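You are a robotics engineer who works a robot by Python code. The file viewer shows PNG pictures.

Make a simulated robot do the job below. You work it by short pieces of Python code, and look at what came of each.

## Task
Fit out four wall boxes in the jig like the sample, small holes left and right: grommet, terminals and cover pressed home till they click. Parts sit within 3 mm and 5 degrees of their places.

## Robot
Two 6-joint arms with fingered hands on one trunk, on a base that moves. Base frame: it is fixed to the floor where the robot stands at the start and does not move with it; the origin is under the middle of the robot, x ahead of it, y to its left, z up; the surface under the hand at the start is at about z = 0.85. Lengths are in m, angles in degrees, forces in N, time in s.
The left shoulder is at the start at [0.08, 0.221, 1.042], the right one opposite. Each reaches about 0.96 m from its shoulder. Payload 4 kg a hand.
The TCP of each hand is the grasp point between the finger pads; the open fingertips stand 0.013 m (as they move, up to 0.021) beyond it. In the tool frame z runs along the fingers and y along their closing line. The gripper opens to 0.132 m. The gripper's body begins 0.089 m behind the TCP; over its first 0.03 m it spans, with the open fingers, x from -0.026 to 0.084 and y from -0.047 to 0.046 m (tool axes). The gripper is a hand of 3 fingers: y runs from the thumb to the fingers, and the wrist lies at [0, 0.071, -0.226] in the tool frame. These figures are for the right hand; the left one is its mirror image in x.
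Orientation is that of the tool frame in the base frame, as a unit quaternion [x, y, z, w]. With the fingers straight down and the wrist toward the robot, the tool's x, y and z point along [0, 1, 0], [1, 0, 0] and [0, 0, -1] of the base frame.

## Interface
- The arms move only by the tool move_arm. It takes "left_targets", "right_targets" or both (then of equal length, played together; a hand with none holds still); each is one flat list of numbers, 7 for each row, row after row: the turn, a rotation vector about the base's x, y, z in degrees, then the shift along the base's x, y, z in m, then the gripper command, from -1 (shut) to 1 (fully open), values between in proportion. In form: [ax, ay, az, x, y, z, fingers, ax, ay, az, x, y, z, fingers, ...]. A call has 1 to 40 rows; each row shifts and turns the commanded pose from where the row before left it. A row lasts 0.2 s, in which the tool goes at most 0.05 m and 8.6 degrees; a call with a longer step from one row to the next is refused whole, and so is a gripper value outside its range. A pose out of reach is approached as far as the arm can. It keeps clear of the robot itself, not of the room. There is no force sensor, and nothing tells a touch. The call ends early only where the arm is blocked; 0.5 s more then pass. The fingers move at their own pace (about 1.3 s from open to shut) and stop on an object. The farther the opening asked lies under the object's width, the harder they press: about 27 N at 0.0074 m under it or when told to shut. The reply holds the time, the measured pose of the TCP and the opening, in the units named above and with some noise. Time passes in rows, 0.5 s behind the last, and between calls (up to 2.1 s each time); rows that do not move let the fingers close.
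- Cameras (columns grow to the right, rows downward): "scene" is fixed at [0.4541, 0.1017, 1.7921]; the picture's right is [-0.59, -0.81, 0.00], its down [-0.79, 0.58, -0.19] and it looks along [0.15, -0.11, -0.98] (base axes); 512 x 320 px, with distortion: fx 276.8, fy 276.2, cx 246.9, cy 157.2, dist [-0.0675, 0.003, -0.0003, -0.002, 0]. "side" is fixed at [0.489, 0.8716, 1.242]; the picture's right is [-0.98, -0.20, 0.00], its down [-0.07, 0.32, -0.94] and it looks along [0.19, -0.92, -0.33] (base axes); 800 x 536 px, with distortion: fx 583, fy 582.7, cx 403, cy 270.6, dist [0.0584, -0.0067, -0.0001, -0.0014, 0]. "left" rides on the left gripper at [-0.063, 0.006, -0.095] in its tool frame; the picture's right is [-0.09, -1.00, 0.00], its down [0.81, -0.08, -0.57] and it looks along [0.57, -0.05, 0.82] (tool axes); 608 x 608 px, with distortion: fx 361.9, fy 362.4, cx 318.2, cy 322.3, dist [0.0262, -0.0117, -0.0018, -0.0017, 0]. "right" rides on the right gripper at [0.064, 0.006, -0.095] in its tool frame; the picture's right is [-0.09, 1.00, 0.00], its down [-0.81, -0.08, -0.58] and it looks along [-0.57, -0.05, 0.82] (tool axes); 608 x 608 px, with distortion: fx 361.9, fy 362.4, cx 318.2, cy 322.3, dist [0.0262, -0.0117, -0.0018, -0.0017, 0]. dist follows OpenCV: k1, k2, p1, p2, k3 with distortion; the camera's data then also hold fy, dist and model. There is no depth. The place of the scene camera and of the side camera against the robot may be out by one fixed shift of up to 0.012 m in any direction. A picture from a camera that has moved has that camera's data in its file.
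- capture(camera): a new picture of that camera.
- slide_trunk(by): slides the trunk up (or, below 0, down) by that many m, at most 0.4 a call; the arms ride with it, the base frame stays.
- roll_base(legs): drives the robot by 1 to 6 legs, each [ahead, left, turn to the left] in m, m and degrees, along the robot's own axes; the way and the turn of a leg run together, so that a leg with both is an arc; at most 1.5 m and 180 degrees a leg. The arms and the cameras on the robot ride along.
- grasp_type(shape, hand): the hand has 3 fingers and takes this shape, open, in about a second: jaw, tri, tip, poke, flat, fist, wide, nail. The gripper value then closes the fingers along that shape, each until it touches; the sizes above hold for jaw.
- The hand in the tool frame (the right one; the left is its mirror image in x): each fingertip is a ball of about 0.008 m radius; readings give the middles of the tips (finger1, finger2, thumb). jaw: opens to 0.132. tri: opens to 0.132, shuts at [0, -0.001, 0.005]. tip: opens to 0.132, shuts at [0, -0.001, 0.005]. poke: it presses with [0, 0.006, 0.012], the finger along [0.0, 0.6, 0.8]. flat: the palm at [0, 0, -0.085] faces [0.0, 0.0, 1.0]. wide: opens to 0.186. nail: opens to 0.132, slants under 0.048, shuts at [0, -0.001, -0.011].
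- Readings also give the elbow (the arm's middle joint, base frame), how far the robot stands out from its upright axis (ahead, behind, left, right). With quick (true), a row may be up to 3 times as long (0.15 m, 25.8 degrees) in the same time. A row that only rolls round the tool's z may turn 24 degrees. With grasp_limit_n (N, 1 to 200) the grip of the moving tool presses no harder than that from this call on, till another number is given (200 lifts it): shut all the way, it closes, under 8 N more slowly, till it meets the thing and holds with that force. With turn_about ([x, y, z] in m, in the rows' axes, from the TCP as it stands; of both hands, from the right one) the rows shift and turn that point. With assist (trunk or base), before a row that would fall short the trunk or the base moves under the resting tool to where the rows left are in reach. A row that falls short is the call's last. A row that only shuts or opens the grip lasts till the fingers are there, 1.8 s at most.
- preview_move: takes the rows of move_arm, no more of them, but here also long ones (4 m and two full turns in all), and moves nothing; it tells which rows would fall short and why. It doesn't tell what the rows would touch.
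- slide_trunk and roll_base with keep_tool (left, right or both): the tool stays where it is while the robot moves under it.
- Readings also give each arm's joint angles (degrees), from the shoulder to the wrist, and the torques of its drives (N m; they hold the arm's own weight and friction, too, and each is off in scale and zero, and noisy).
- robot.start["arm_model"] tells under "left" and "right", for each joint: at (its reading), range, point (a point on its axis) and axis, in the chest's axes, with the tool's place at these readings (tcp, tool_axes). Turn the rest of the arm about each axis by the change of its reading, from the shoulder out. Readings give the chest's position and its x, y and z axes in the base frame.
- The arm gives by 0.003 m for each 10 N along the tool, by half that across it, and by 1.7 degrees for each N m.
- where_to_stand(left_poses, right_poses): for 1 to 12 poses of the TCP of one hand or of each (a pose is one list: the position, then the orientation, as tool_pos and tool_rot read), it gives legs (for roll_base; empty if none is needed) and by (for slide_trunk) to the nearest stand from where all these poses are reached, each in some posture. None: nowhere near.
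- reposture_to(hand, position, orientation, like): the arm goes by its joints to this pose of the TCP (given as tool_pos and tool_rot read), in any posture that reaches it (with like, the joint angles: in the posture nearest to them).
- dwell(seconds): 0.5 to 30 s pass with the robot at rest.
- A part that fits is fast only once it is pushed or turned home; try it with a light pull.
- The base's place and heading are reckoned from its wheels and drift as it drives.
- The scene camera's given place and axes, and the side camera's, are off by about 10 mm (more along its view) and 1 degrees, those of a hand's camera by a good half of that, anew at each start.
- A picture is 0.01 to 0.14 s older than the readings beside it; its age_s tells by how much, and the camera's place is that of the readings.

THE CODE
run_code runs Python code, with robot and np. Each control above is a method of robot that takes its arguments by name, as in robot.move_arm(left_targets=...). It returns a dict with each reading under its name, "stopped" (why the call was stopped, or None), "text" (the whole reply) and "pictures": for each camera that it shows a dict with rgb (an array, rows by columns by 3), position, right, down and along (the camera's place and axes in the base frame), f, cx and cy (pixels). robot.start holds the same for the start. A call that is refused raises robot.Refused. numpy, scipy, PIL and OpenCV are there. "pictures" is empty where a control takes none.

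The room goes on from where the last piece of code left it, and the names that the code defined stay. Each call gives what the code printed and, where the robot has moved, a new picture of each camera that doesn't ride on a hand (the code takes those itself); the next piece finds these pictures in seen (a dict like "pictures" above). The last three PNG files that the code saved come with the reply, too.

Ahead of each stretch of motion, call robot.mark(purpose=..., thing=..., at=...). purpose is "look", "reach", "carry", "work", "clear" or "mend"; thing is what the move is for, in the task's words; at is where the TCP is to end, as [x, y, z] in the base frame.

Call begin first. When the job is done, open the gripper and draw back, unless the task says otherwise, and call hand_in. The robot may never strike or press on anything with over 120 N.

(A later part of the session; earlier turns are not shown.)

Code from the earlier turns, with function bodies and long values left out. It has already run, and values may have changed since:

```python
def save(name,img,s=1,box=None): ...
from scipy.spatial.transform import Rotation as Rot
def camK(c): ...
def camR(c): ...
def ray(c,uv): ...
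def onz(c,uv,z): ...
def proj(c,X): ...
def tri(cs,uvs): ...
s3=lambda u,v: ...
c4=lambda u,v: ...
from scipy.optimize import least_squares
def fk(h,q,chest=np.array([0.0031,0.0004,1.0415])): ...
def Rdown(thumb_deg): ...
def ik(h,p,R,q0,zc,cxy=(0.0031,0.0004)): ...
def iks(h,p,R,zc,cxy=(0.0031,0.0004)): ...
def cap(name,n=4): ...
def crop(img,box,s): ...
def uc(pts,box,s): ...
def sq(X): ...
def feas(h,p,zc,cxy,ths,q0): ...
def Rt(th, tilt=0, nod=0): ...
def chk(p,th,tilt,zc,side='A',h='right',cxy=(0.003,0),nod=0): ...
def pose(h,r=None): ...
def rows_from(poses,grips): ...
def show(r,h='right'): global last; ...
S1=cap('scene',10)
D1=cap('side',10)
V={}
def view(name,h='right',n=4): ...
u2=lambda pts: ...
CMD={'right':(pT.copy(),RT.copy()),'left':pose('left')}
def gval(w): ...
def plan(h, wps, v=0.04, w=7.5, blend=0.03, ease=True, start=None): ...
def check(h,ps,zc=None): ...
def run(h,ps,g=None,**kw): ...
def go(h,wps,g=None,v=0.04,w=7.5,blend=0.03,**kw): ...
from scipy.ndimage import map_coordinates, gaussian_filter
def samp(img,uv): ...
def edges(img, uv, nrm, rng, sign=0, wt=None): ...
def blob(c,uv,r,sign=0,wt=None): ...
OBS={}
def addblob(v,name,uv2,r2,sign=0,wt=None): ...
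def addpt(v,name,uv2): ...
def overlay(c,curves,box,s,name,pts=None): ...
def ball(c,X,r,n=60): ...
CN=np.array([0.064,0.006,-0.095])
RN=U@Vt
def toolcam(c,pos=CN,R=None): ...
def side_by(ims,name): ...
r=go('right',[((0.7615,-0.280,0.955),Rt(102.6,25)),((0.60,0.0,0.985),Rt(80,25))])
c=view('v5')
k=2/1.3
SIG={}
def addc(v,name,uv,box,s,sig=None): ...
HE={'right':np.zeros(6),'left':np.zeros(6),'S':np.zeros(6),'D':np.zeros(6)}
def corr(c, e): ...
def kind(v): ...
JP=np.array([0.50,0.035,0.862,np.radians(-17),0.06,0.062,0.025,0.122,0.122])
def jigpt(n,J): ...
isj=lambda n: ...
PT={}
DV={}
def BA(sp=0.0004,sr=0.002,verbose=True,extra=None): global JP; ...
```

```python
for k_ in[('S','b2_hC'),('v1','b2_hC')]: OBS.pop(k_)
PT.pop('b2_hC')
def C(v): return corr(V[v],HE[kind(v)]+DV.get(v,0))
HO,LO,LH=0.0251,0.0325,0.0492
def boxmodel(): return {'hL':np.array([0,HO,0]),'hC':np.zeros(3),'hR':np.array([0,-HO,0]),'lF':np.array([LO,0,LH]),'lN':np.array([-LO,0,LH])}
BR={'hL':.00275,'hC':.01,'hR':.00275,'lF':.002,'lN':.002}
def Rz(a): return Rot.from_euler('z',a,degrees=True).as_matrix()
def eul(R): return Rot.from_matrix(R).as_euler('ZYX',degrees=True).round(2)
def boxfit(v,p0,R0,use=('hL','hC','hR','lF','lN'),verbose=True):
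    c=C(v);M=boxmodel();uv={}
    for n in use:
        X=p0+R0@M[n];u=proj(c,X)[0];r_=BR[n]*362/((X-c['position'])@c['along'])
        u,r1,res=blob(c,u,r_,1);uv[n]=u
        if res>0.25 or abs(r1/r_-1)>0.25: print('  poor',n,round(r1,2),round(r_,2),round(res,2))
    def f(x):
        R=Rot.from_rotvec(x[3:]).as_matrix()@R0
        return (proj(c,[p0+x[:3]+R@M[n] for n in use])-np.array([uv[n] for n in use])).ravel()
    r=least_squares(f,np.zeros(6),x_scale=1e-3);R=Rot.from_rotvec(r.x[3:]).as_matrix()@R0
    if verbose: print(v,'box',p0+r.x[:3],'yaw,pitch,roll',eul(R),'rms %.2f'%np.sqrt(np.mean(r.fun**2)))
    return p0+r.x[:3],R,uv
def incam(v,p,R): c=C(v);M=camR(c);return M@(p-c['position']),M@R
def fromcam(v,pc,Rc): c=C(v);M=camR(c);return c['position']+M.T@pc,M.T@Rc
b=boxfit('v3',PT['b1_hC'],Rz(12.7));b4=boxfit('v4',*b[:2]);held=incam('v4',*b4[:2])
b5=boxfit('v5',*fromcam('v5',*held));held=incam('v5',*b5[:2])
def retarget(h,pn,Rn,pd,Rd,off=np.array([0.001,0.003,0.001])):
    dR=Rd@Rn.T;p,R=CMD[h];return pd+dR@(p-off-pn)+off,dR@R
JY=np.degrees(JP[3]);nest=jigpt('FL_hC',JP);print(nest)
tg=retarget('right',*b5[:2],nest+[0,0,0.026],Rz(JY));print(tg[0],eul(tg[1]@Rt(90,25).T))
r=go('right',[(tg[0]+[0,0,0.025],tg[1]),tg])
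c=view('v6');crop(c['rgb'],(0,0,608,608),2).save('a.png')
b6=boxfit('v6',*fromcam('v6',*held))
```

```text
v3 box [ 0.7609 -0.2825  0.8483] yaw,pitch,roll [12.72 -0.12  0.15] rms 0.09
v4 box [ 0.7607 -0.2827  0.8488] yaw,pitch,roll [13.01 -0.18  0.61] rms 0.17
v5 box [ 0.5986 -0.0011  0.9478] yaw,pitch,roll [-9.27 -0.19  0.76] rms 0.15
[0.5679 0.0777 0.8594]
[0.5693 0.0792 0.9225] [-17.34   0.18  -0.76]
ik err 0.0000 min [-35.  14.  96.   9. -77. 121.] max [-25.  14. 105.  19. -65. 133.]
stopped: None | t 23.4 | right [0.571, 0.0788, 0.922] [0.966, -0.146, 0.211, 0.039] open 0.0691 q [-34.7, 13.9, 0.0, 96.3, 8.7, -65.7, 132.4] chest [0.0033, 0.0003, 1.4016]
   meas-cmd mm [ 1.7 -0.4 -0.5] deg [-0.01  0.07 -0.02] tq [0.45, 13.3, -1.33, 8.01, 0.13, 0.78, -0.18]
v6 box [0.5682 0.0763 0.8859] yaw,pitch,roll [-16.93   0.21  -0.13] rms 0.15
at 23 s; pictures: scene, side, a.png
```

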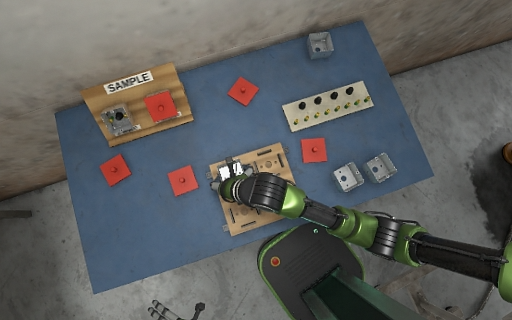

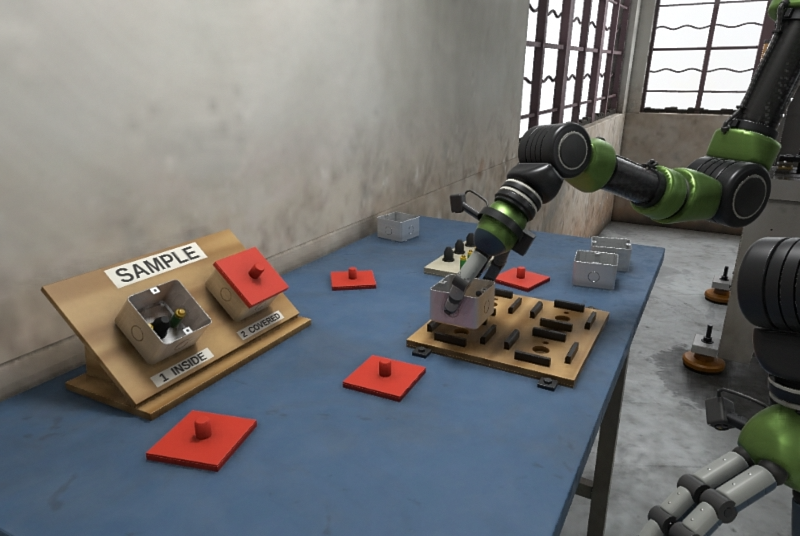

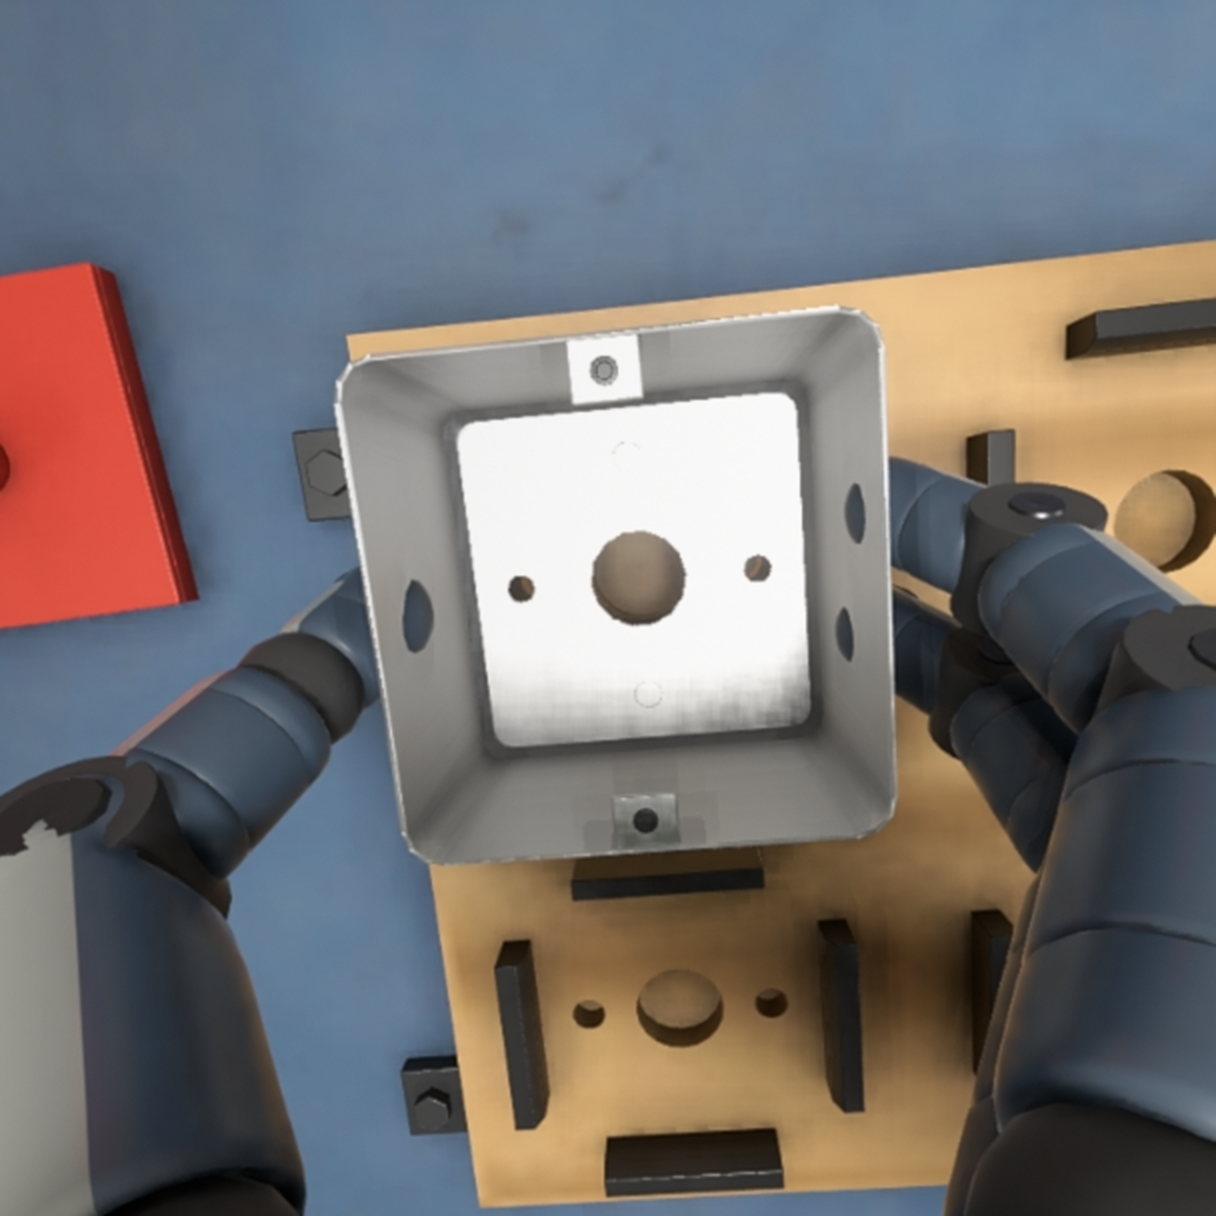

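```python
def circ(X,r,n=48,R=None):
    t=np.linspace(0,2*np.pi,n,endpoint=False);o=np.c_[np.cos(t),np.sin(t),0*t]*r
    return X+(o if R is None else o@R.T)
def normals(uv):
    t=np.roll(uv,-1,0)-np.roll(uv,1,0);n=np.c_[t[:,1],-t[:,0]];n/=np.linalg.norm(n,axis=1,keepdims=True)
    if np.mean(np.sum(n*(uv-uv.mean(0)),1))<0: n=-n
    return n
def circfit(c,X,r,sign=1,rng=3,wt=None,fixr=False,mask=None,thr=1.5):
    # level circle at the height of X: returns image of its middle, radius, rms, share of good edge points
    X=np.array(X,float);x=np.array([X[0],X[1],r])
    for it in range(4):
        uv=proj(c,circ(np.r_[x[:2],X[2]],x[2]));n=normals(uv)
        E,s=edges(c['rgb'],uv,n,rng if it<2 else 1.25,sign,wt);ok=s>thr
        if mask is not None: ok&=mask(uv,n)
        if ok.sum()<8: return None
        f=lambda y:np.r_[np.sum((proj(c,circ(np.r_[y[:2],X[2]],y[2]))-E)*n,1)[ok],(y[2]-r)*(1e6 if fixr else 1)]
        rr=least_squares(f,x,loss='cauchy',f_scale=0.25,x_scale=1e-3);x=rr.x
    Xn=np.r_[x[:2],X[2]]
    return proj(c,Xn)[0],x[2],float(np.median(np.abs(rr.fun))),ok.mean(),Xn
def addjig(v,names):
    for n in names:
        o=circfit(C(v),jigpt(n,JP),0.0115 if n[4]=='C' else 0.0039,1,rng=3.5 if n[4]=='C' else 2.5)
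        if o is None: print(v,n,'none');continue
        OBS[(v,n)]=o[0];SIG[(v,n)]=0.2;print(v,n,o[0].round(2),'r %.4f res %.2f ok %.2f'%o[1:4],((o[4]-jigpt(n,JP))*1000).round(1))
addjig('v5',['NL_hL','NL_hC','NL_hR','NR_hL','NR_hC','NR_hR']);addjig('v6',['NL_hL','NL_hC','NL_hR'])
addc('v6','jFL',(347,335),(0,0),2,0.6);addc('v6','jNL',(480,1207),(0,0),2,0.6)
addjig('v6',['FR_hC']);SIG[('v6','FR_hC')]=0.5
BA()
b6=boxfit('v6',*fromcam('v6',*held));print(jigpt('FL_hC',JP))
```

```text
v5 NL_hL [193.31 502.64] r 0.0042 res 0.04 ok 0.88 [0.  0.1 0. ]
v5 NL_hC [226.57 504.69] r 0.0119 res 0.07 ok 1.00 [ 0.1 -0.1  0. ]
v5 NL_hR [259.75 507.05] r 0.0043 res 0.05 ok 1.00 [-0.  0.  0.]
v5 NR_hL [359.47 513.93] r 0.0043 res 0.05 ok 1.00 [0. 0. 0.]
v5 NR_hC [393.58 516.37] r 0.0118 res 0.07 ok 1.00 [0.  0.1 0. ]
v5 NR_hR [428.15 519.03] r 0.0043 res 0.06 ok 1.00 [-0.1  0.1  0. ]
v6 NL_hL [294.07 506.69] r 0.0044 res 0.06 ok 1.00 [-0.1 -0.4  0. ]
v6 NL_hC [339.44 503.8 ] r 0.0120 res 0.07 ok 1.00 [-0.1 -0.5  0. ]
v6 NL_hR [385.29 501.13] r 0.0044 res 0.06 ok 1.00 [-0.1 -0.5  0. ]
v6 FR_hC [582.62 260.62] r 0.0119 res 0.09 ok 0.69 [-0.3 -1.   0. ]
cost 34.8 dof 116
right [ 3.36  5.94 -3.58] [ 0.06 -0.54 -0.26] sd [2.84 3.03 4.32] [0.13 0.14 0.24]
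left [0. 0. 0.] [0. 0. 0.] sd [5. 5. 5.] [0.57 0.57 0.57]
S [-5.69 13.76 26.24] [ 0.44  0.26 -1.01] sd [9.06 6.76 5.48] [0.37 0.55 0.27]
D [-10.57   5.66  -0.62] [-0.04  0.33 -0.29] sd [4.09 4.7  5.22] [0.11 0.24 0.14]
jig [ 0.4926  0.0352  0.8602 -0.2908  0.0602  0.0622  0.0251  0.1207  0.1252] -16.66 sd [0.0033 0.0034 0.0044 0.0043 0.0003 0.0003 0.0001 0.0006 0.0006]
D   rms 0.18 []
S   rms 0.15 []
v1 [-0.29 -0.01 -0.07] [ 0.02 -0.06  0.03] rms 0.17 []
v2 [0.12 0.06 0.07] [ 0.04  0.04 -0.05] rms 0.18 []
v3 [ 0.07 -0.06  0.06] [-0.03 -0.02  0.01] rms 0.03 []
v5 [ 0.2   0.   -0.21] [-0.02  0.05  0.06] rms 0.27 []
v6 [-0.08  0.05  0.13] [-0.   -0.02 -0.05] rms 0.13 []
v6 box [0.5684 0.0769 0.8861] yaw,pitch,roll [-16.87   0.24  -0.08] rms 0.15
[0.5681 0.0776 0.8602]
at 23 s; pictures: none, as the robot has not moved
```

```python
nest=jigpt('FL_hC',JP);JY=np.degrees(JP[3])
tg=retarget('right',*b6[:2],nest+[0,0,0.0],Rz(JY));print(tg[0]-CMD['right'][0])
ps=[(tg[0]+[0,0,dz],tg[1]) for dz in(0.016,0.008,0.003,0)]
r=run('right',ps)
c=view('v7');crop(c['rgb'],(0,0,608,608),2).save('a.png')
b7=boxfit('v7',*fromcam('v7',*held));print(incam('v7',*b7[:2])[0]-held[0])
```

```text
[-0.0004  0.0007 -0.0258]
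stopped: None | t 24.5 | right [0.5696, 0.0796, 0.8978] [0.966, -0.145, 0.21, 0.038] open 0.0691 q [-34.9, 12.9, 0.0, 93.4, 8.9, -61.9, 131.9] chest [0.0035, 0.0004, 1.4016]
   meas-cmd mm [ 0.7 -0.3  1.1] deg [ 0.09  0.41 -0.1 ] tq [-0.41, 11.78, -1.49, 6.87, 0.38, 0.51, 0.04]
v7 box [0.5668 0.0761 0.8609] yaw,pitch,roll [-16.77  -0.42  -0.09] rms 0.16
[-0.     -0.0004 -0.0001]
at 24 s; pictures: scene, side, a.png
```

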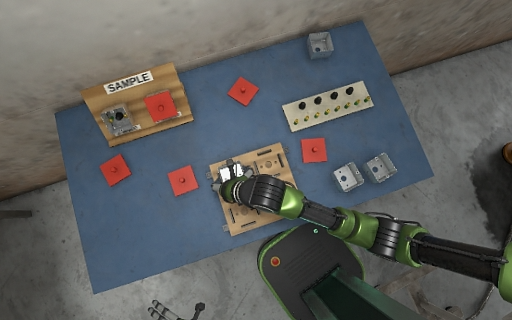

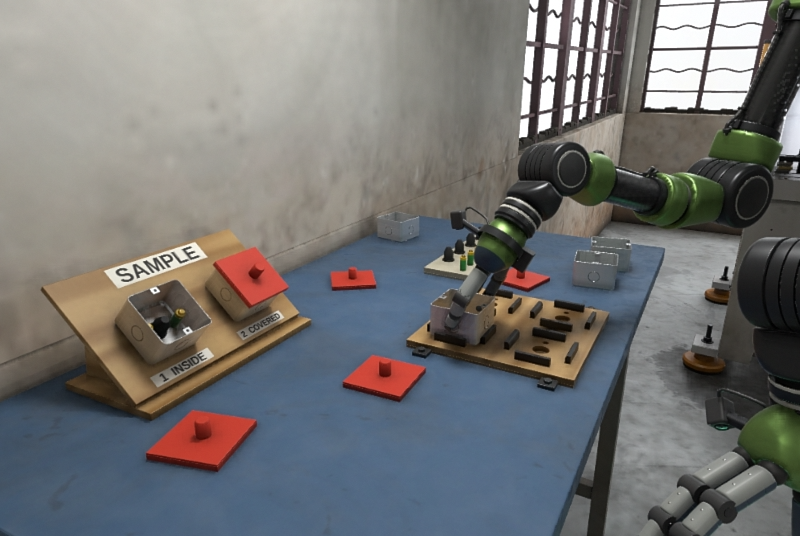

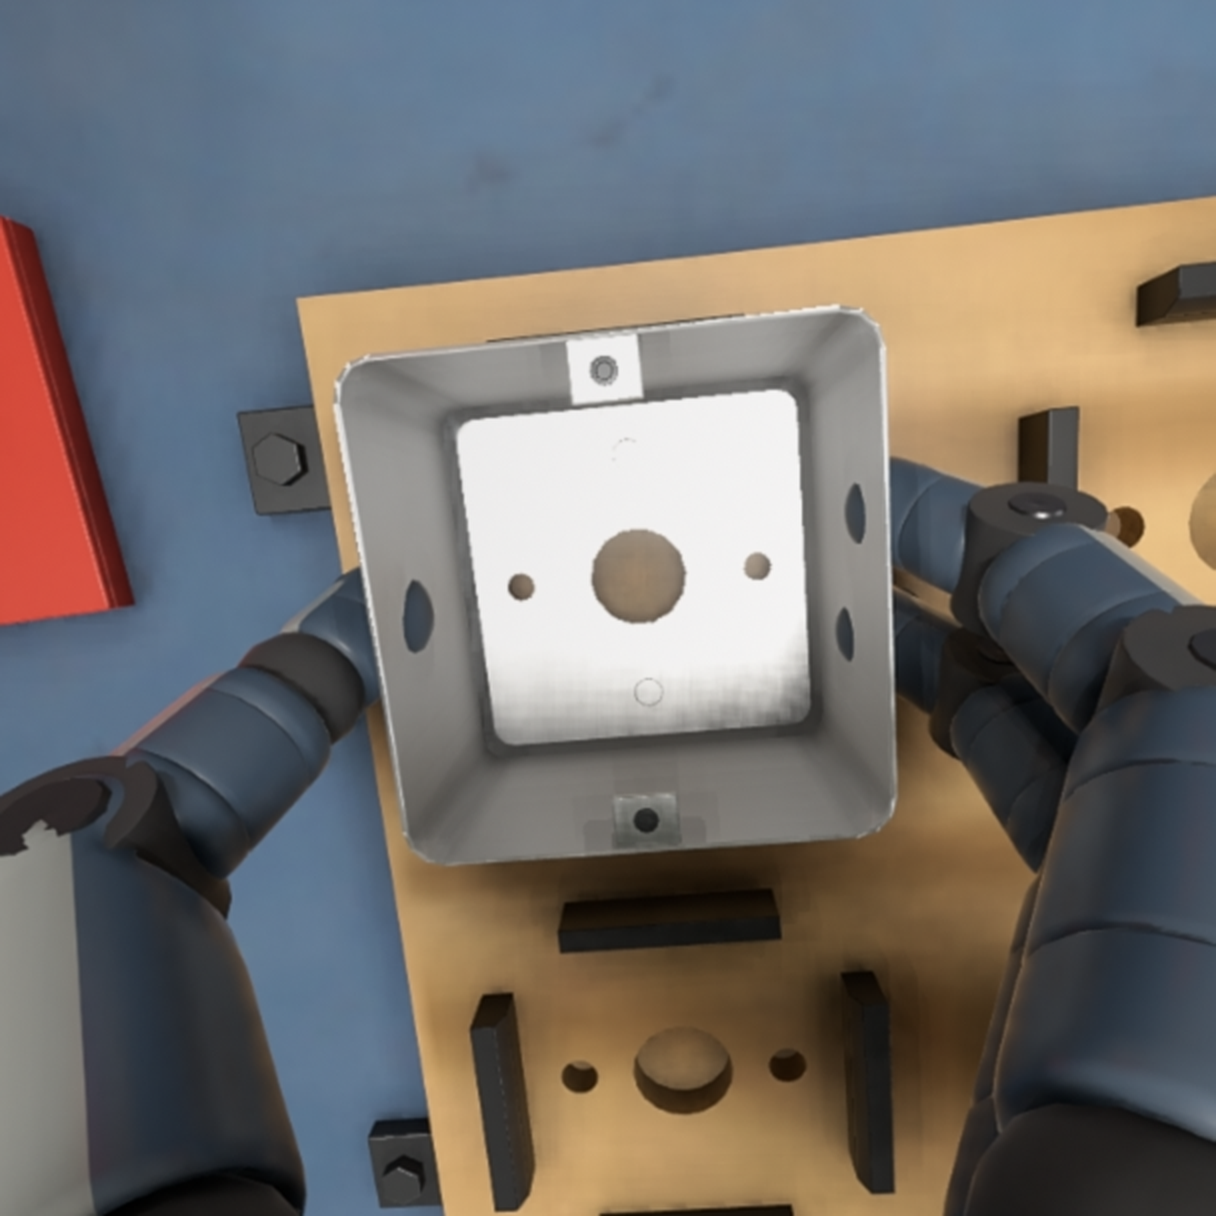

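```python
addjig('v7',['NL_hL','NL_hC','NL_hR']);addc('v7','jFL',(297,298),(0,0),2,0.6)
BA(sp=0.0007,sr=0.003)
b7=boxfit('v7',*fromcam('v7',*held));print(jigpt('FL_hC',JP))
Sc=C('S');ZT=JP[2]-0.012
print('b2',sq(onz(Sc,uc([(753,105),(917,93),(954,242),(788,260)],(215,20),8),ZT+0.05)))
print('b1',sq(onz(Sc,uc([(560,283),(694,398),(582,507),(453,402)],(215,20),8),ZT+0.05)))
print('b2 hole',onz(C('v1'),u2([(1163,142)]),ZT+0.001),onz(C('v1'),u2([(1206,193)]),ZT+0.05))
print('b3',onz(Sc,uc([(500,470),(535,535),(574,604)],(290,125),10),ZT+0.001),onz(Sc,uc([(505,564),(674,474)],(290,125),10),ZT+0.05))
print('b4',onz(Sc,uc([(850,444),(912,409)],(290,125),10),ZT+0.001),onz(Sc,uc([(866,338),(977,515)],(290,125),10),ZT+0.05))
for v in V:
    if 'tool' in V[v]:
        p,R=V[v]['tool'];c=V[v];print(v,(R.T@(c['position']-p)*1000).round(1),np.degrees(Rot.from_matrix(RN.T@camR(c)@R).as_rotvec()).round(2),'base',((c['position']-p-R@CN)*1000).round(1))
```

```text
v7 NL_hL [289.41 538.04] r 0.0043 res 0.05 ok 0.98 [ 0.2 -2.   0. ]
v7 NL_hC [341.04 534.99] r 0.0118 res 0.08 ok 1.00 [ 0.3 -1.9  0. ]
v7 NL_hR [393.33 532.29] r 0.0043 res 0.06 ok 1.00 [ 0.3 -1.7  0. ]
cost 37.4 dof 124
right [ 3.68  6.39 -3.28] [ 0.09 -0.48 -0.34] sd [3.27 3.39 4.43] [0.15 0.15 0.26]
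left [0. 0. 0.] [0. 0. 0.] sd [5. 5. 5.] [0.57 0.57 0.57]
S [-4.7  13.75 26.35] [ 0.42  0.27 -1.09] sd [9.16 7.02 5.85] [0.38 0.55 0.28]
D [-8.69  6.32 -0.32] [-0.03  0.27 -0.33] sd [4.7  4.77 5.68] [0.11 0.26 0.14]
jig [ 0.4918  0.0343  0.8595 -0.2894  0.0602  0.0623  0.0251  0.1207  0.1253] -16.58 sd [0.0037 0.0037 0.0046 0.0046 0.0003 0.0003 0.0001 0.0007 0.0007]
D   rms 0.18 []
S   rms 0.15 []
v1 [-0.36  0.01 -0.02] [ 0.03 -0.01  0.05] rms 0.17 []
v2 [0.15 0.1  0.15] [ 0.07  0.05 -0.07] rms 0.18 []
v3 [ 0.17 -0.2   0.17] [-0.04 -0.01 -0.  ] rms 0.02 []
v5 [ 0.6   0.04 -0.13] [-0.02  0.04  0.05] rms 0.30 []
v6 [0.28 0.04 0.5 ] [-0.02  0.01 -0.06] rms 0.11 []
v7 [-0.77  0.13 -0.74] [-0.01 -0.12  0.01] rms 0.10 []
v7 box [0.5666 0.0769 0.8614] yaw,pitch,roll [-16.71  -0.44  -0.03] rms 0.16
[0.5673 0.0768 0.8595]
b2 (array([ 0.7767, -0.4531,  0.8975]), [np.float64(0.0756), np.float64(0.0764), np.float64(0.0757), np.float64(0.0789)], [np.float64(-119.0), np.float64(152.9), np.float64(62.9), np.float64(-27.2)])
b1 (array([ 0.7603, -0.2828,  0.8975]), [np.float64(0.0784), np.float64(0.0722), np.float64(0.0726), np.float64(0.0752)], [np.float64(-169.4), np.float64(100.6), np.float64(12.7), np.float64(-74.9)])
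b2 hole [[ 0.7761 -0.4501  0.8485]] [[ 0.7463 -0.4359  0.8975]]
b3 [[ 0.3724 -0.2271  0.8485]
 [ 0.3482 -0.223   0.8485]
 [ 0.3223 -0.2193  0.8485]] [[ 0.352  -0.1914  0.8975]
 [ 0.3425 -0.2547  0.8975]]
b4 [[ 0.3086 -0.3325  0.8485]
 [ 0.3051 -0.3584  0.8485]] [[ 0.3398 -0.3359  0.8975]
 [ 0.2737 -0.3285  0.8975]]
v1 [ 61.7   9.7 -94.7] [-0.08 -0.04 -0.01] base [-1.9 -3.8 -1. ]
v2 [ 60.8   6.  -94.5] [0.08 0.04 0.01] base [-2.6 -0.6 -1.9]
v3 [ 60.6   7.2 -93.9] [ 0.05 -0.01  0.05] base [-2.3 -1.8 -2.5]
v4 [ 60.7   7.3 -93.8] [-0.03  0.    0.13] base [-2.2 -1.8 -2.5]
v5 [ 62.5   7.4 -94. ] [ 0.05 -0.04  0.25] base [-1.2 -1.2 -1.5]
v6 [ 62.4   7.6 -94.8] [0.04 0.12 0.17] base [-1.8 -1.1 -0.8]
v7 [ 61.3   8.7 -94.1] [ 0.13 -0.09  0.18] base [-2.8 -2.  -1.9]
at 24 s; pictures: none, as the robot has not moved
```

```python
def up(h,dz): return (CMD[h][0]+[0,0,dz],CMD[h][1])
robot.mark(purpose='clear',thing='first wall box',at=up('right',0.06)[0].tolist())
r=run('right',[CMD['right']],g=gval(0.098))
robot.mark(purpose='reach',thing='second wall box',at=[0.777,-0.449,0.887])
r=go('right',[(CMD['right'][0]+[0,0,0.075],CMD['right'][1]),((0.765,-0.42,0.975),Rt(63,25)),((0.777,-0.4485,0.935),Rt(62.8,25))],g=gval(0.104),v=0.045)
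c=view('v8');crop(c['rgb'],(0,0,608,608),2).save('a.png')
b8=boxfit('v8',np.array([0.7763,-0.451,0.8485]),Rz(-27.2))
```

```text
stopped: None | t 25.6 | right [0.5689, 0.0797, 0.8977] [0.965, -0.145, 0.214, 0.041] open 0.0973 q [-35.1, 12.8, 0.0, 93.5, 8.4, -61.7, 131.9] chest [0.0031, 0.0005, 1.4016]
   meas-cmd mm [-0.  -0.2  1. ] deg [-0.31 -0.   -0.17] tq [0.17, 13.22, -1.11, 7.37, 0.04, 0.62, -0.05]
ik err 0.0000 min [-35.  14.  50.   9. -81.  79.] max [ 23.  44. 104.  41. -65. 133.]
stopped: None | t 30.1 | right [0.7758, -0.4483, 0.9351] [0.95, -0.229, 0.208, 0.052] open 0.1033 q [23.1, 42.9, 0.0, 51.7, 40.5, -71.9, 79.7] chest [0.0034, -0.0001, 1.4004]
   meas-cmd mm [-1.2  0.2  0.1] deg [-0.07  0.32  0.05] tq [-0.7, 20.51, -1.24, 7.23, 0.53, 0.5, -0.08]
  poor hL 4.78 4.91 0.96
  poor hR 5.12 4.98 0.82
  poor lF 46.92 4.91 0.62
  poor lN 5.04 4.56 0.82
v8 box [ 0.7782 -0.4507  0.8867] yaw,pitch,roll [-16.61   9.54  -6.59] rms 9.05
at 30 s; pictures: scene, side, a.png
```

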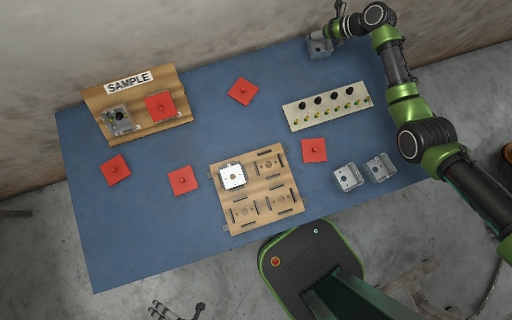

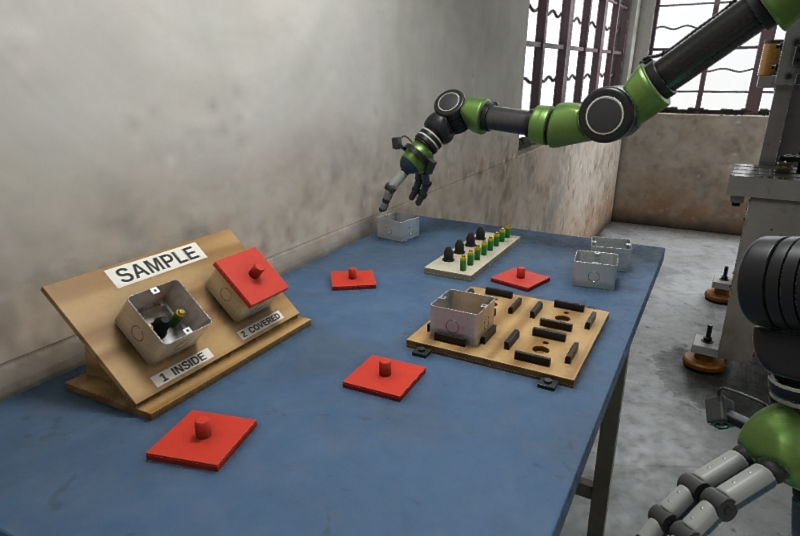

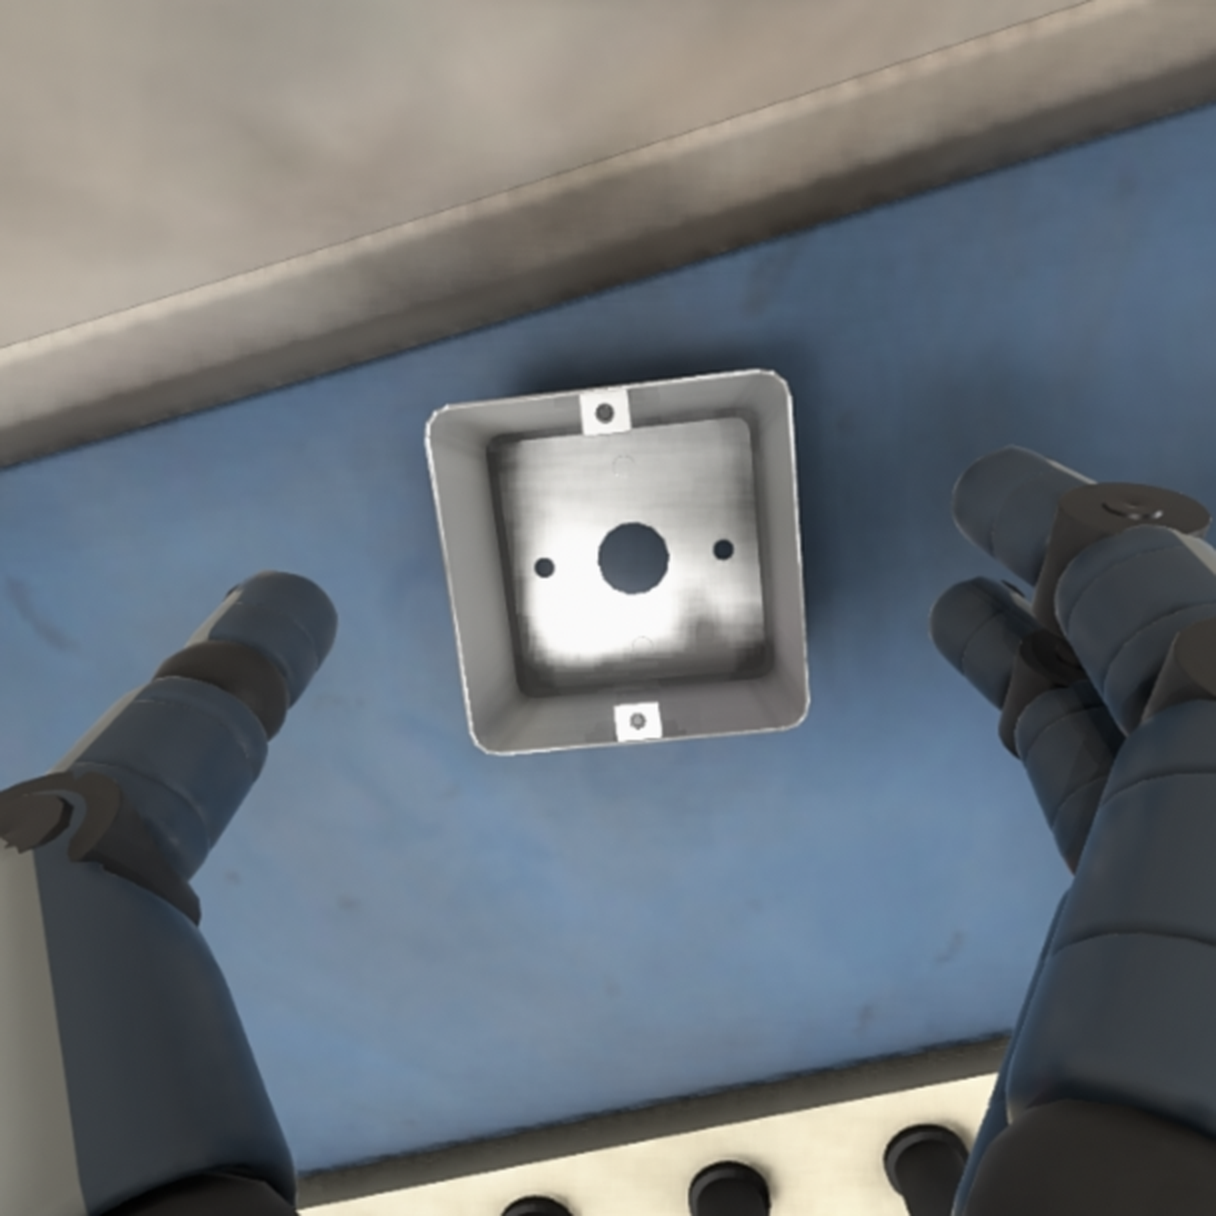

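```python
def coarse(c,u,r,win,sign=1):
    g=c['rgb'].mean(2);a=np.linspace(0,2*np.pi,24,endpoint=False);n=np.c_[np.cos(a),np.sin(a)]
    d=np.mgrid[-win:win+.1:1,-win:win+.1:1].reshape(2,-1).T;ctr=u+d
    gs=lambda P_:map_coordinates(g,[P_[...,1].ravel(),P_[...,0].ravel()],order=1,mode='nearest').reshape(P_.shape[:-1])
    df=sign*(gs(ctr[:,None]+n*(r+max(1.5,.12*r)))-gs(ctr[:,None]+n*(r-max(1.5,.12*r))))
    sc=np.sort(df,1)[:,:16].mean(1)
    return ctr[sc.argmax()]
def boxfit(v,p0,R0,use=('hC','hL','hR','lF','lN'),verbose=True,level=False,win=14):
    c=C(v);M=boxmodel();uv={};sh=np.zeros(2)
    for n in use:
        X=p0+R0@M[n];u=proj(c,X)[0];r_=BR[n]*362/((X-c['position'])@c['along'])
        u1=coarse(c,u+sh,r_,win if n=='hC' else 7)
        if n=='hC': sh=u1-u
        u,r1,res=blob(c,u1,r_,1)
        if res>0.25 or abs(r1/r_-1)>0.25: print('  poor',n,round(r1,2),round(r_,2),round(res,2))
        else: uv[n]=u
    use=list(uv)
    def f(x):
        R=Rot.from_rotvec(x[3:]).as_matrix()@R0
        return np.r_[(proj(c,[p0+x[:3]+R@M[n] for n in use])-np.array([uv[n] for n in use])).ravel(),R[:2,2]*(300 if level else 1)]
    r=least_squares(f,np.zeros(6),x_scale=1e-3);R=Rot.from_rotvec(r.x[3:]).as_matrix()@R0
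    if verbose: print(v,'box',p0+r.x[:3],'yaw,pitch,roll',eul(R),'rms %.2f'%np.sqrt(np.mean(r.fun**2)))
    return p0+r.x[:3],R,uv
b8=boxfit('v8',np.array([0.7763,-0.451,0.8485]),Rz(-27.2))
print(fromcam('v8',*held)[0],eul(fromcam('v8',*held)[1]))
```

```text
v8 box [ 0.7758 -0.4481  0.8486] yaw,pitch,roll [-25.76  -0.18   0.16] rms 0.07
[ 0.7728 -0.4506  0.8985] [-26.59  -0.06   0.48]
at 30 s; pictures: none, as the robot has not moved
```

```python
r=go('right',[((0.7785,-0.4465,0.887),Rt(64.0,25))],v=0.03,g=gval(0.098))
r=run('right',[CMD['right']],g=gval(0.064));print(r['right_fingertips'])
view('v9');b9=boxfit('v9',*b8[:2]);held=incam('v9',*b9[:2])
assert 0.064<r['right_opening']<0.075
nest=jigpt('FR_hC',JP);JY=np.degrees(JP[3])
tg=retarget('right',*b9[:2],nest+[0,0,0.026],Rz(JY),off=np.array([.002,.002,.001]));print(tg[0])
robot.mark(purpose='carry',thing='second wall box',at=(tg[0]-[0,0,.026]).tolist())
r=go('right',[up('right',0.075),(tg[0]+[0,0,0.04],tg[1]),tg],v=0.045)
c=view('v10');crop(c['rgb'],(0,0,608,608),2).save('a.png')
b10=boxfit('v10',*fromcam('v10',*held))
```

```text
ik err 0.0000 min [ 23.  44.  37.  41. -69.  71.] max [ 23.  46.  47.  44. -64.  77.]
stopped: None | t 31.2 | right [0.7784, -0.4466, 0.8871] [0.951, -0.22, 0.211, 0.051] open 0.0967 q [23.0, 45.1, 0.0, 39.5, 43.4, -64.8, 71.7] chest [0.0036, -0.0002, 1.4004]
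   meas-cmd mm [-0.1 -0.1  0.1] deg [-0.25  0.04 -0.1 ] tq [-0.08, 21.1, -1.38, 6.26, 0.72, 0.39, -0.07]
stopped: None | t 32.6 | right [0.7783, -0.4466, 0.8868] [0.951, -0.22, 0.211, 0.051] open 0.0684 q [23.0, 45.1, 0.0, 39.4, 43.4, -64.8, 71.7] chest [0.0036, -0.0002, 1.4004]
   meas-cmd mm [-0.2 -0.1 -0.2] deg [-0.25  0.04 -0.1 ] tq [0.62, 21.08, -1.44, 7.21, 0.49, 0.38, -0.04]
[[0.0121, 0.0428, 0.005], [-0.0111, 0.0431, 0.0057], [0.0004, -0.0439, 0.0031]]
v9 box [ 0.7747 -0.4491  0.8479] yaw,pitch,roll [-25.51  -0.26   0.58] rms 0.15
[ 0.5357 -0.0393  0.9246]
ik err 0.0000 min [-23.   1.  44.  17. -83.  75.] max [ 23.  45. 116.  42. -68. 122.]
stopped: None | t 36.8 | right [0.5365, -0.0395, 0.9234] [0.966, -0.145, 0.212, 0.037] open 0.0685 q [-22.6, 1.0, 0.0, 112.6, 17.4, -71.4, 121.3] chest [0.0015, 0.0017, 1.4009]
   meas-cmd mm [ 0.8 -0.2 -1.2] deg [-0.02 -0.1  -0.12] tq [0.04, 8.86, -1.42, 7.52, 0.21, 0.88, -0.14]
v10 box [ 0.533  -0.0421  0.8852] yaw,pitch,roll [-16.53   0.19   0.14] rms 0.14
at 37 s; pictures: scene, side, a.png
```

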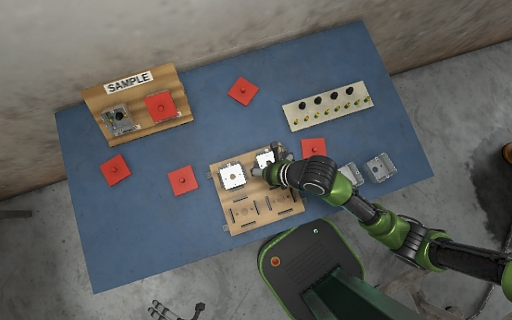

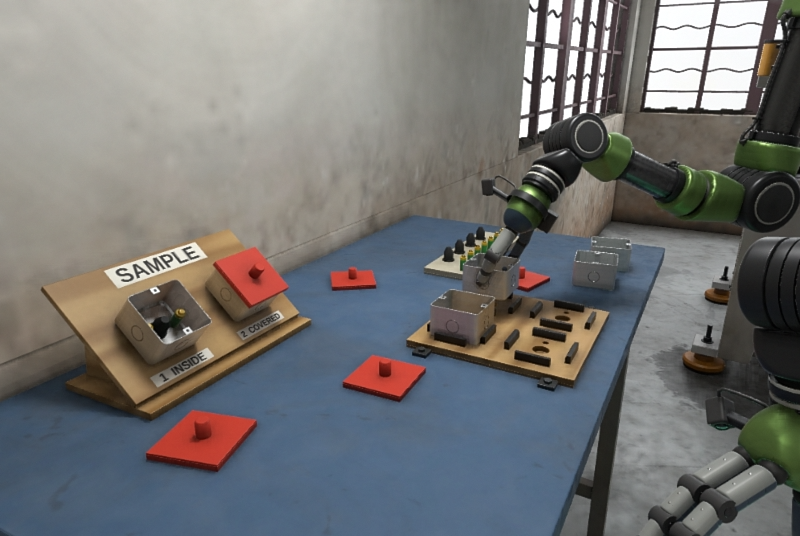

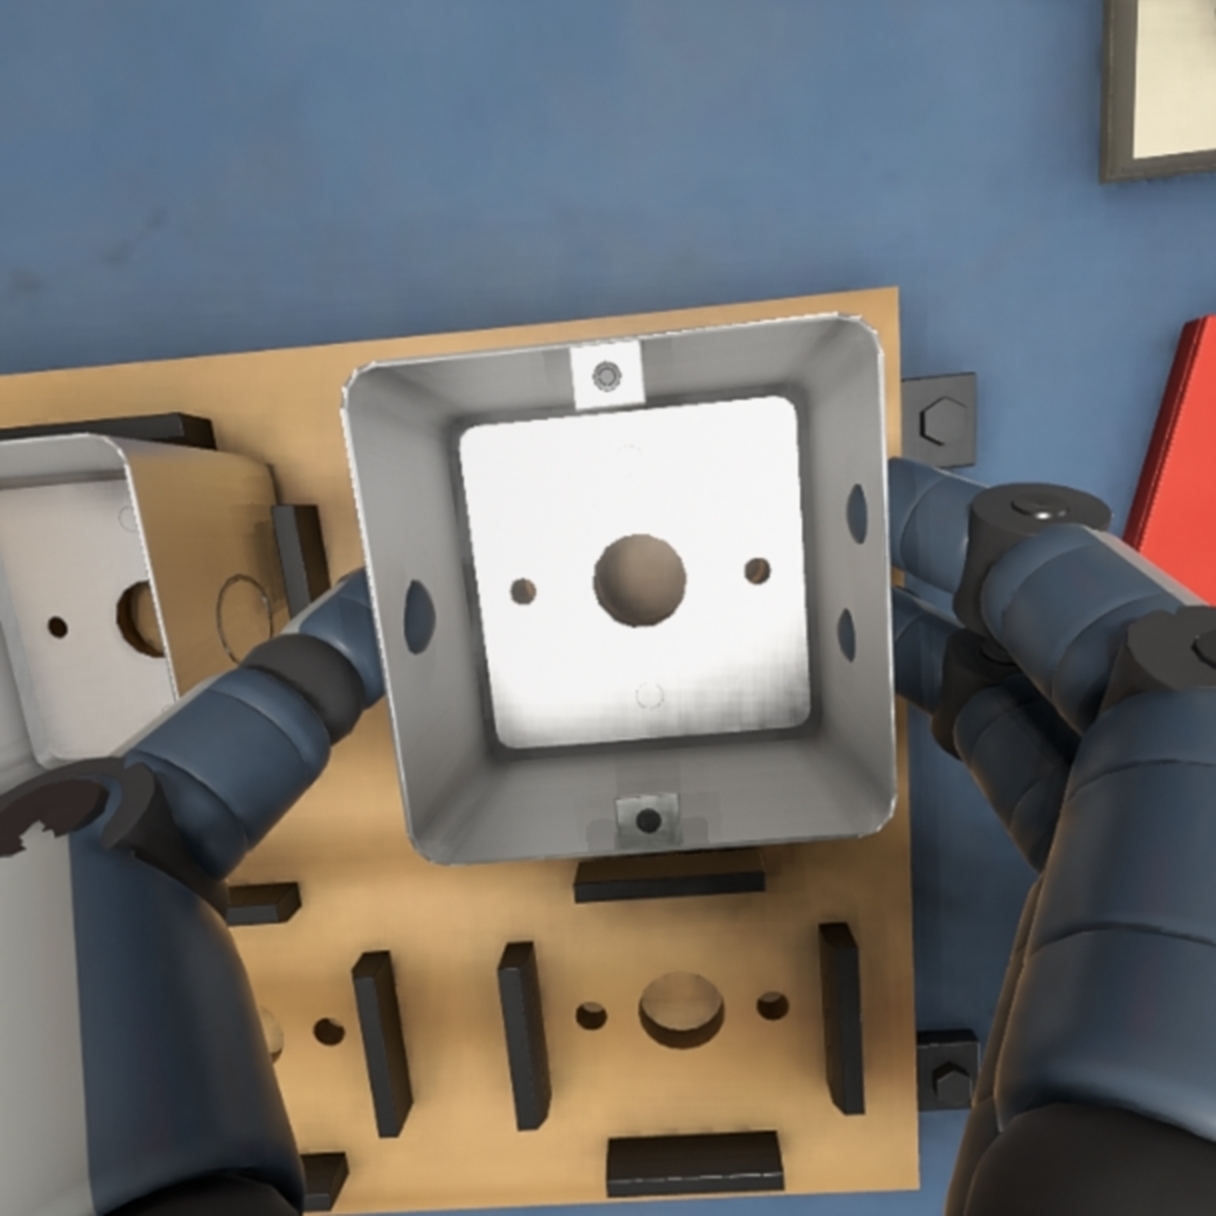

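```python
def known(n): return jigpt(n,JP) if isj(n) else PT[n]
def localize(v,sp=0.0008,sr=0.002):
    ns=[n for (w,n) in OBS if w==v and (isj(n) or n in PT)];X=[known(n) for n in ns];U=np.array([OBS[(v,n)] for n in ns]);sg=np.array([SIG.get((v,n),.2) for n in ns])[:,None]
    def f(d):
        e=((proj(corr(V[v],HE[kind(v)]+d),X)-U)/sg).ravel()
        return np.r_[e/(1+(e/3)**2)**.25,d[:3]/sp,d[3:]/sr]
    r=least_squares(f,np.zeros(6),x_scale=1e-3);DV[v]=r.x
    print(v,'shift',(r.x[:3]*1000).round(2),np.degrees(r.x[3:]).round(2),'res',(r.fun[:-6].reshape(-1,2)*sg).round(1).tolist())
addjig('v10',['NR_hL','NR_hC','NR_hR','NL_hR']);addc('v10','jFR',(898,286),(0,0),2,0.6);addc('v10','jNR',(919,1189),(0,0),2,0.6);addc('v10','trayNL',(1133,159),(0,0),2,0.6)
localize('v10');b10=boxfit('v10',*fromcam('v10',*held));print(nest)
OFF=np.array([.002,.002,.001])
tg=retarget('right',*b10[:2],nest+[0,0,0.0005],Rz(JY),OFF);print(tg[0]-CMD['right'][0])
assert np.abs(tg[0]-CMD['right'][0])[:2].max()<0.003
r=run('right',[(tg[0]+[0,0,dz],tg[1]) for dz in(0.016,0.008,0.003,0)])
c=view('v11');crop(c['rgb'],(0,0,608,608),2).save('a.png')
addjig('v11',['NR_hL','NR_hC','NR_hR']);localize('v11')
b11=boxfit('v11',*fromcam('v11',*held))
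```

```text
v10 NR_hL [295.15 507.51] r 0.0043 res 0.05 ok 1.00 [0.4 0.8 0. ]
v10 NR_hC [340.28 504.9 ] r 0.0119 res 0.08 ok 1.00 [0.4 0.8 0. ]
v10 NR_hR [385.92 502.48] r 0.0043 res 0.04 ok 1.00 [0.3 0.8 0. ]
v10 NL_hR [164.03 515.47] r 0.0043 res 0.02 ok 0.88 [0.4 0.7 0. ]
v10 shift [ 0.79 -0.27  0.3 ] [-0.11 -0.02 -0.06] res [[0.0, 0.0], [0.1, 0.1], [0.2, -0.0], [-0.1, -0.1], [-0.4, -1.4], [-0.2, 0.0], [-0.3, 1.4]]
v10 box [ 0.5326 -0.0427  0.8849] yaw,pitch,roll [-16.47   0.29   0.17] rms 0.14
[ 0.5317 -0.0426  0.8595]
[-0.001   0.0003 -0.0248]
stopped: None | t 37.9 | right [0.5355, -0.039, 0.8993] [0.966, -0.145, 0.213, 0.037] open 0.0685 q [-22.7, -0.1, 0.0, 109.7, 17.7, -67.5, 120.1] chest [0.0015, 0.0017, 1.4009]
   meas-cmd mm [ 0.8  0.  -0.5] deg [ 0.21  0.01 -0.01] tq [-0.15, 8.8, -1.19, 7.72, 0.2, 0.83, -0.16]
v11 NR_hL [290.27 539.63] r 0.0044 res 0.06 ok 1.00 [-0.4  1.1  0. ]
v11 NR_hC [341.48 536.92] r 0.0119 res 0.07 ok 1.00 [-0.5  1.1  0. ]
v11 NR_hR [393.47 534.38] r 0.0044 res 0.04 ok 1.00 [-0.7  1.   0. ]
v11 shift [ 0.64 -0.4   0.37] [ 0.03 -0.   -0.1 ] res [[0.0, 0.1], [0.0, 0.0], [-0.0, -0.1]]
v11 box [ 0.532  -0.0425  0.8616] yaw,pitch,roll [-16.51   0.04   0.1 ] rms 0.13
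at 38 s; pictures: scene, side, a.png
```

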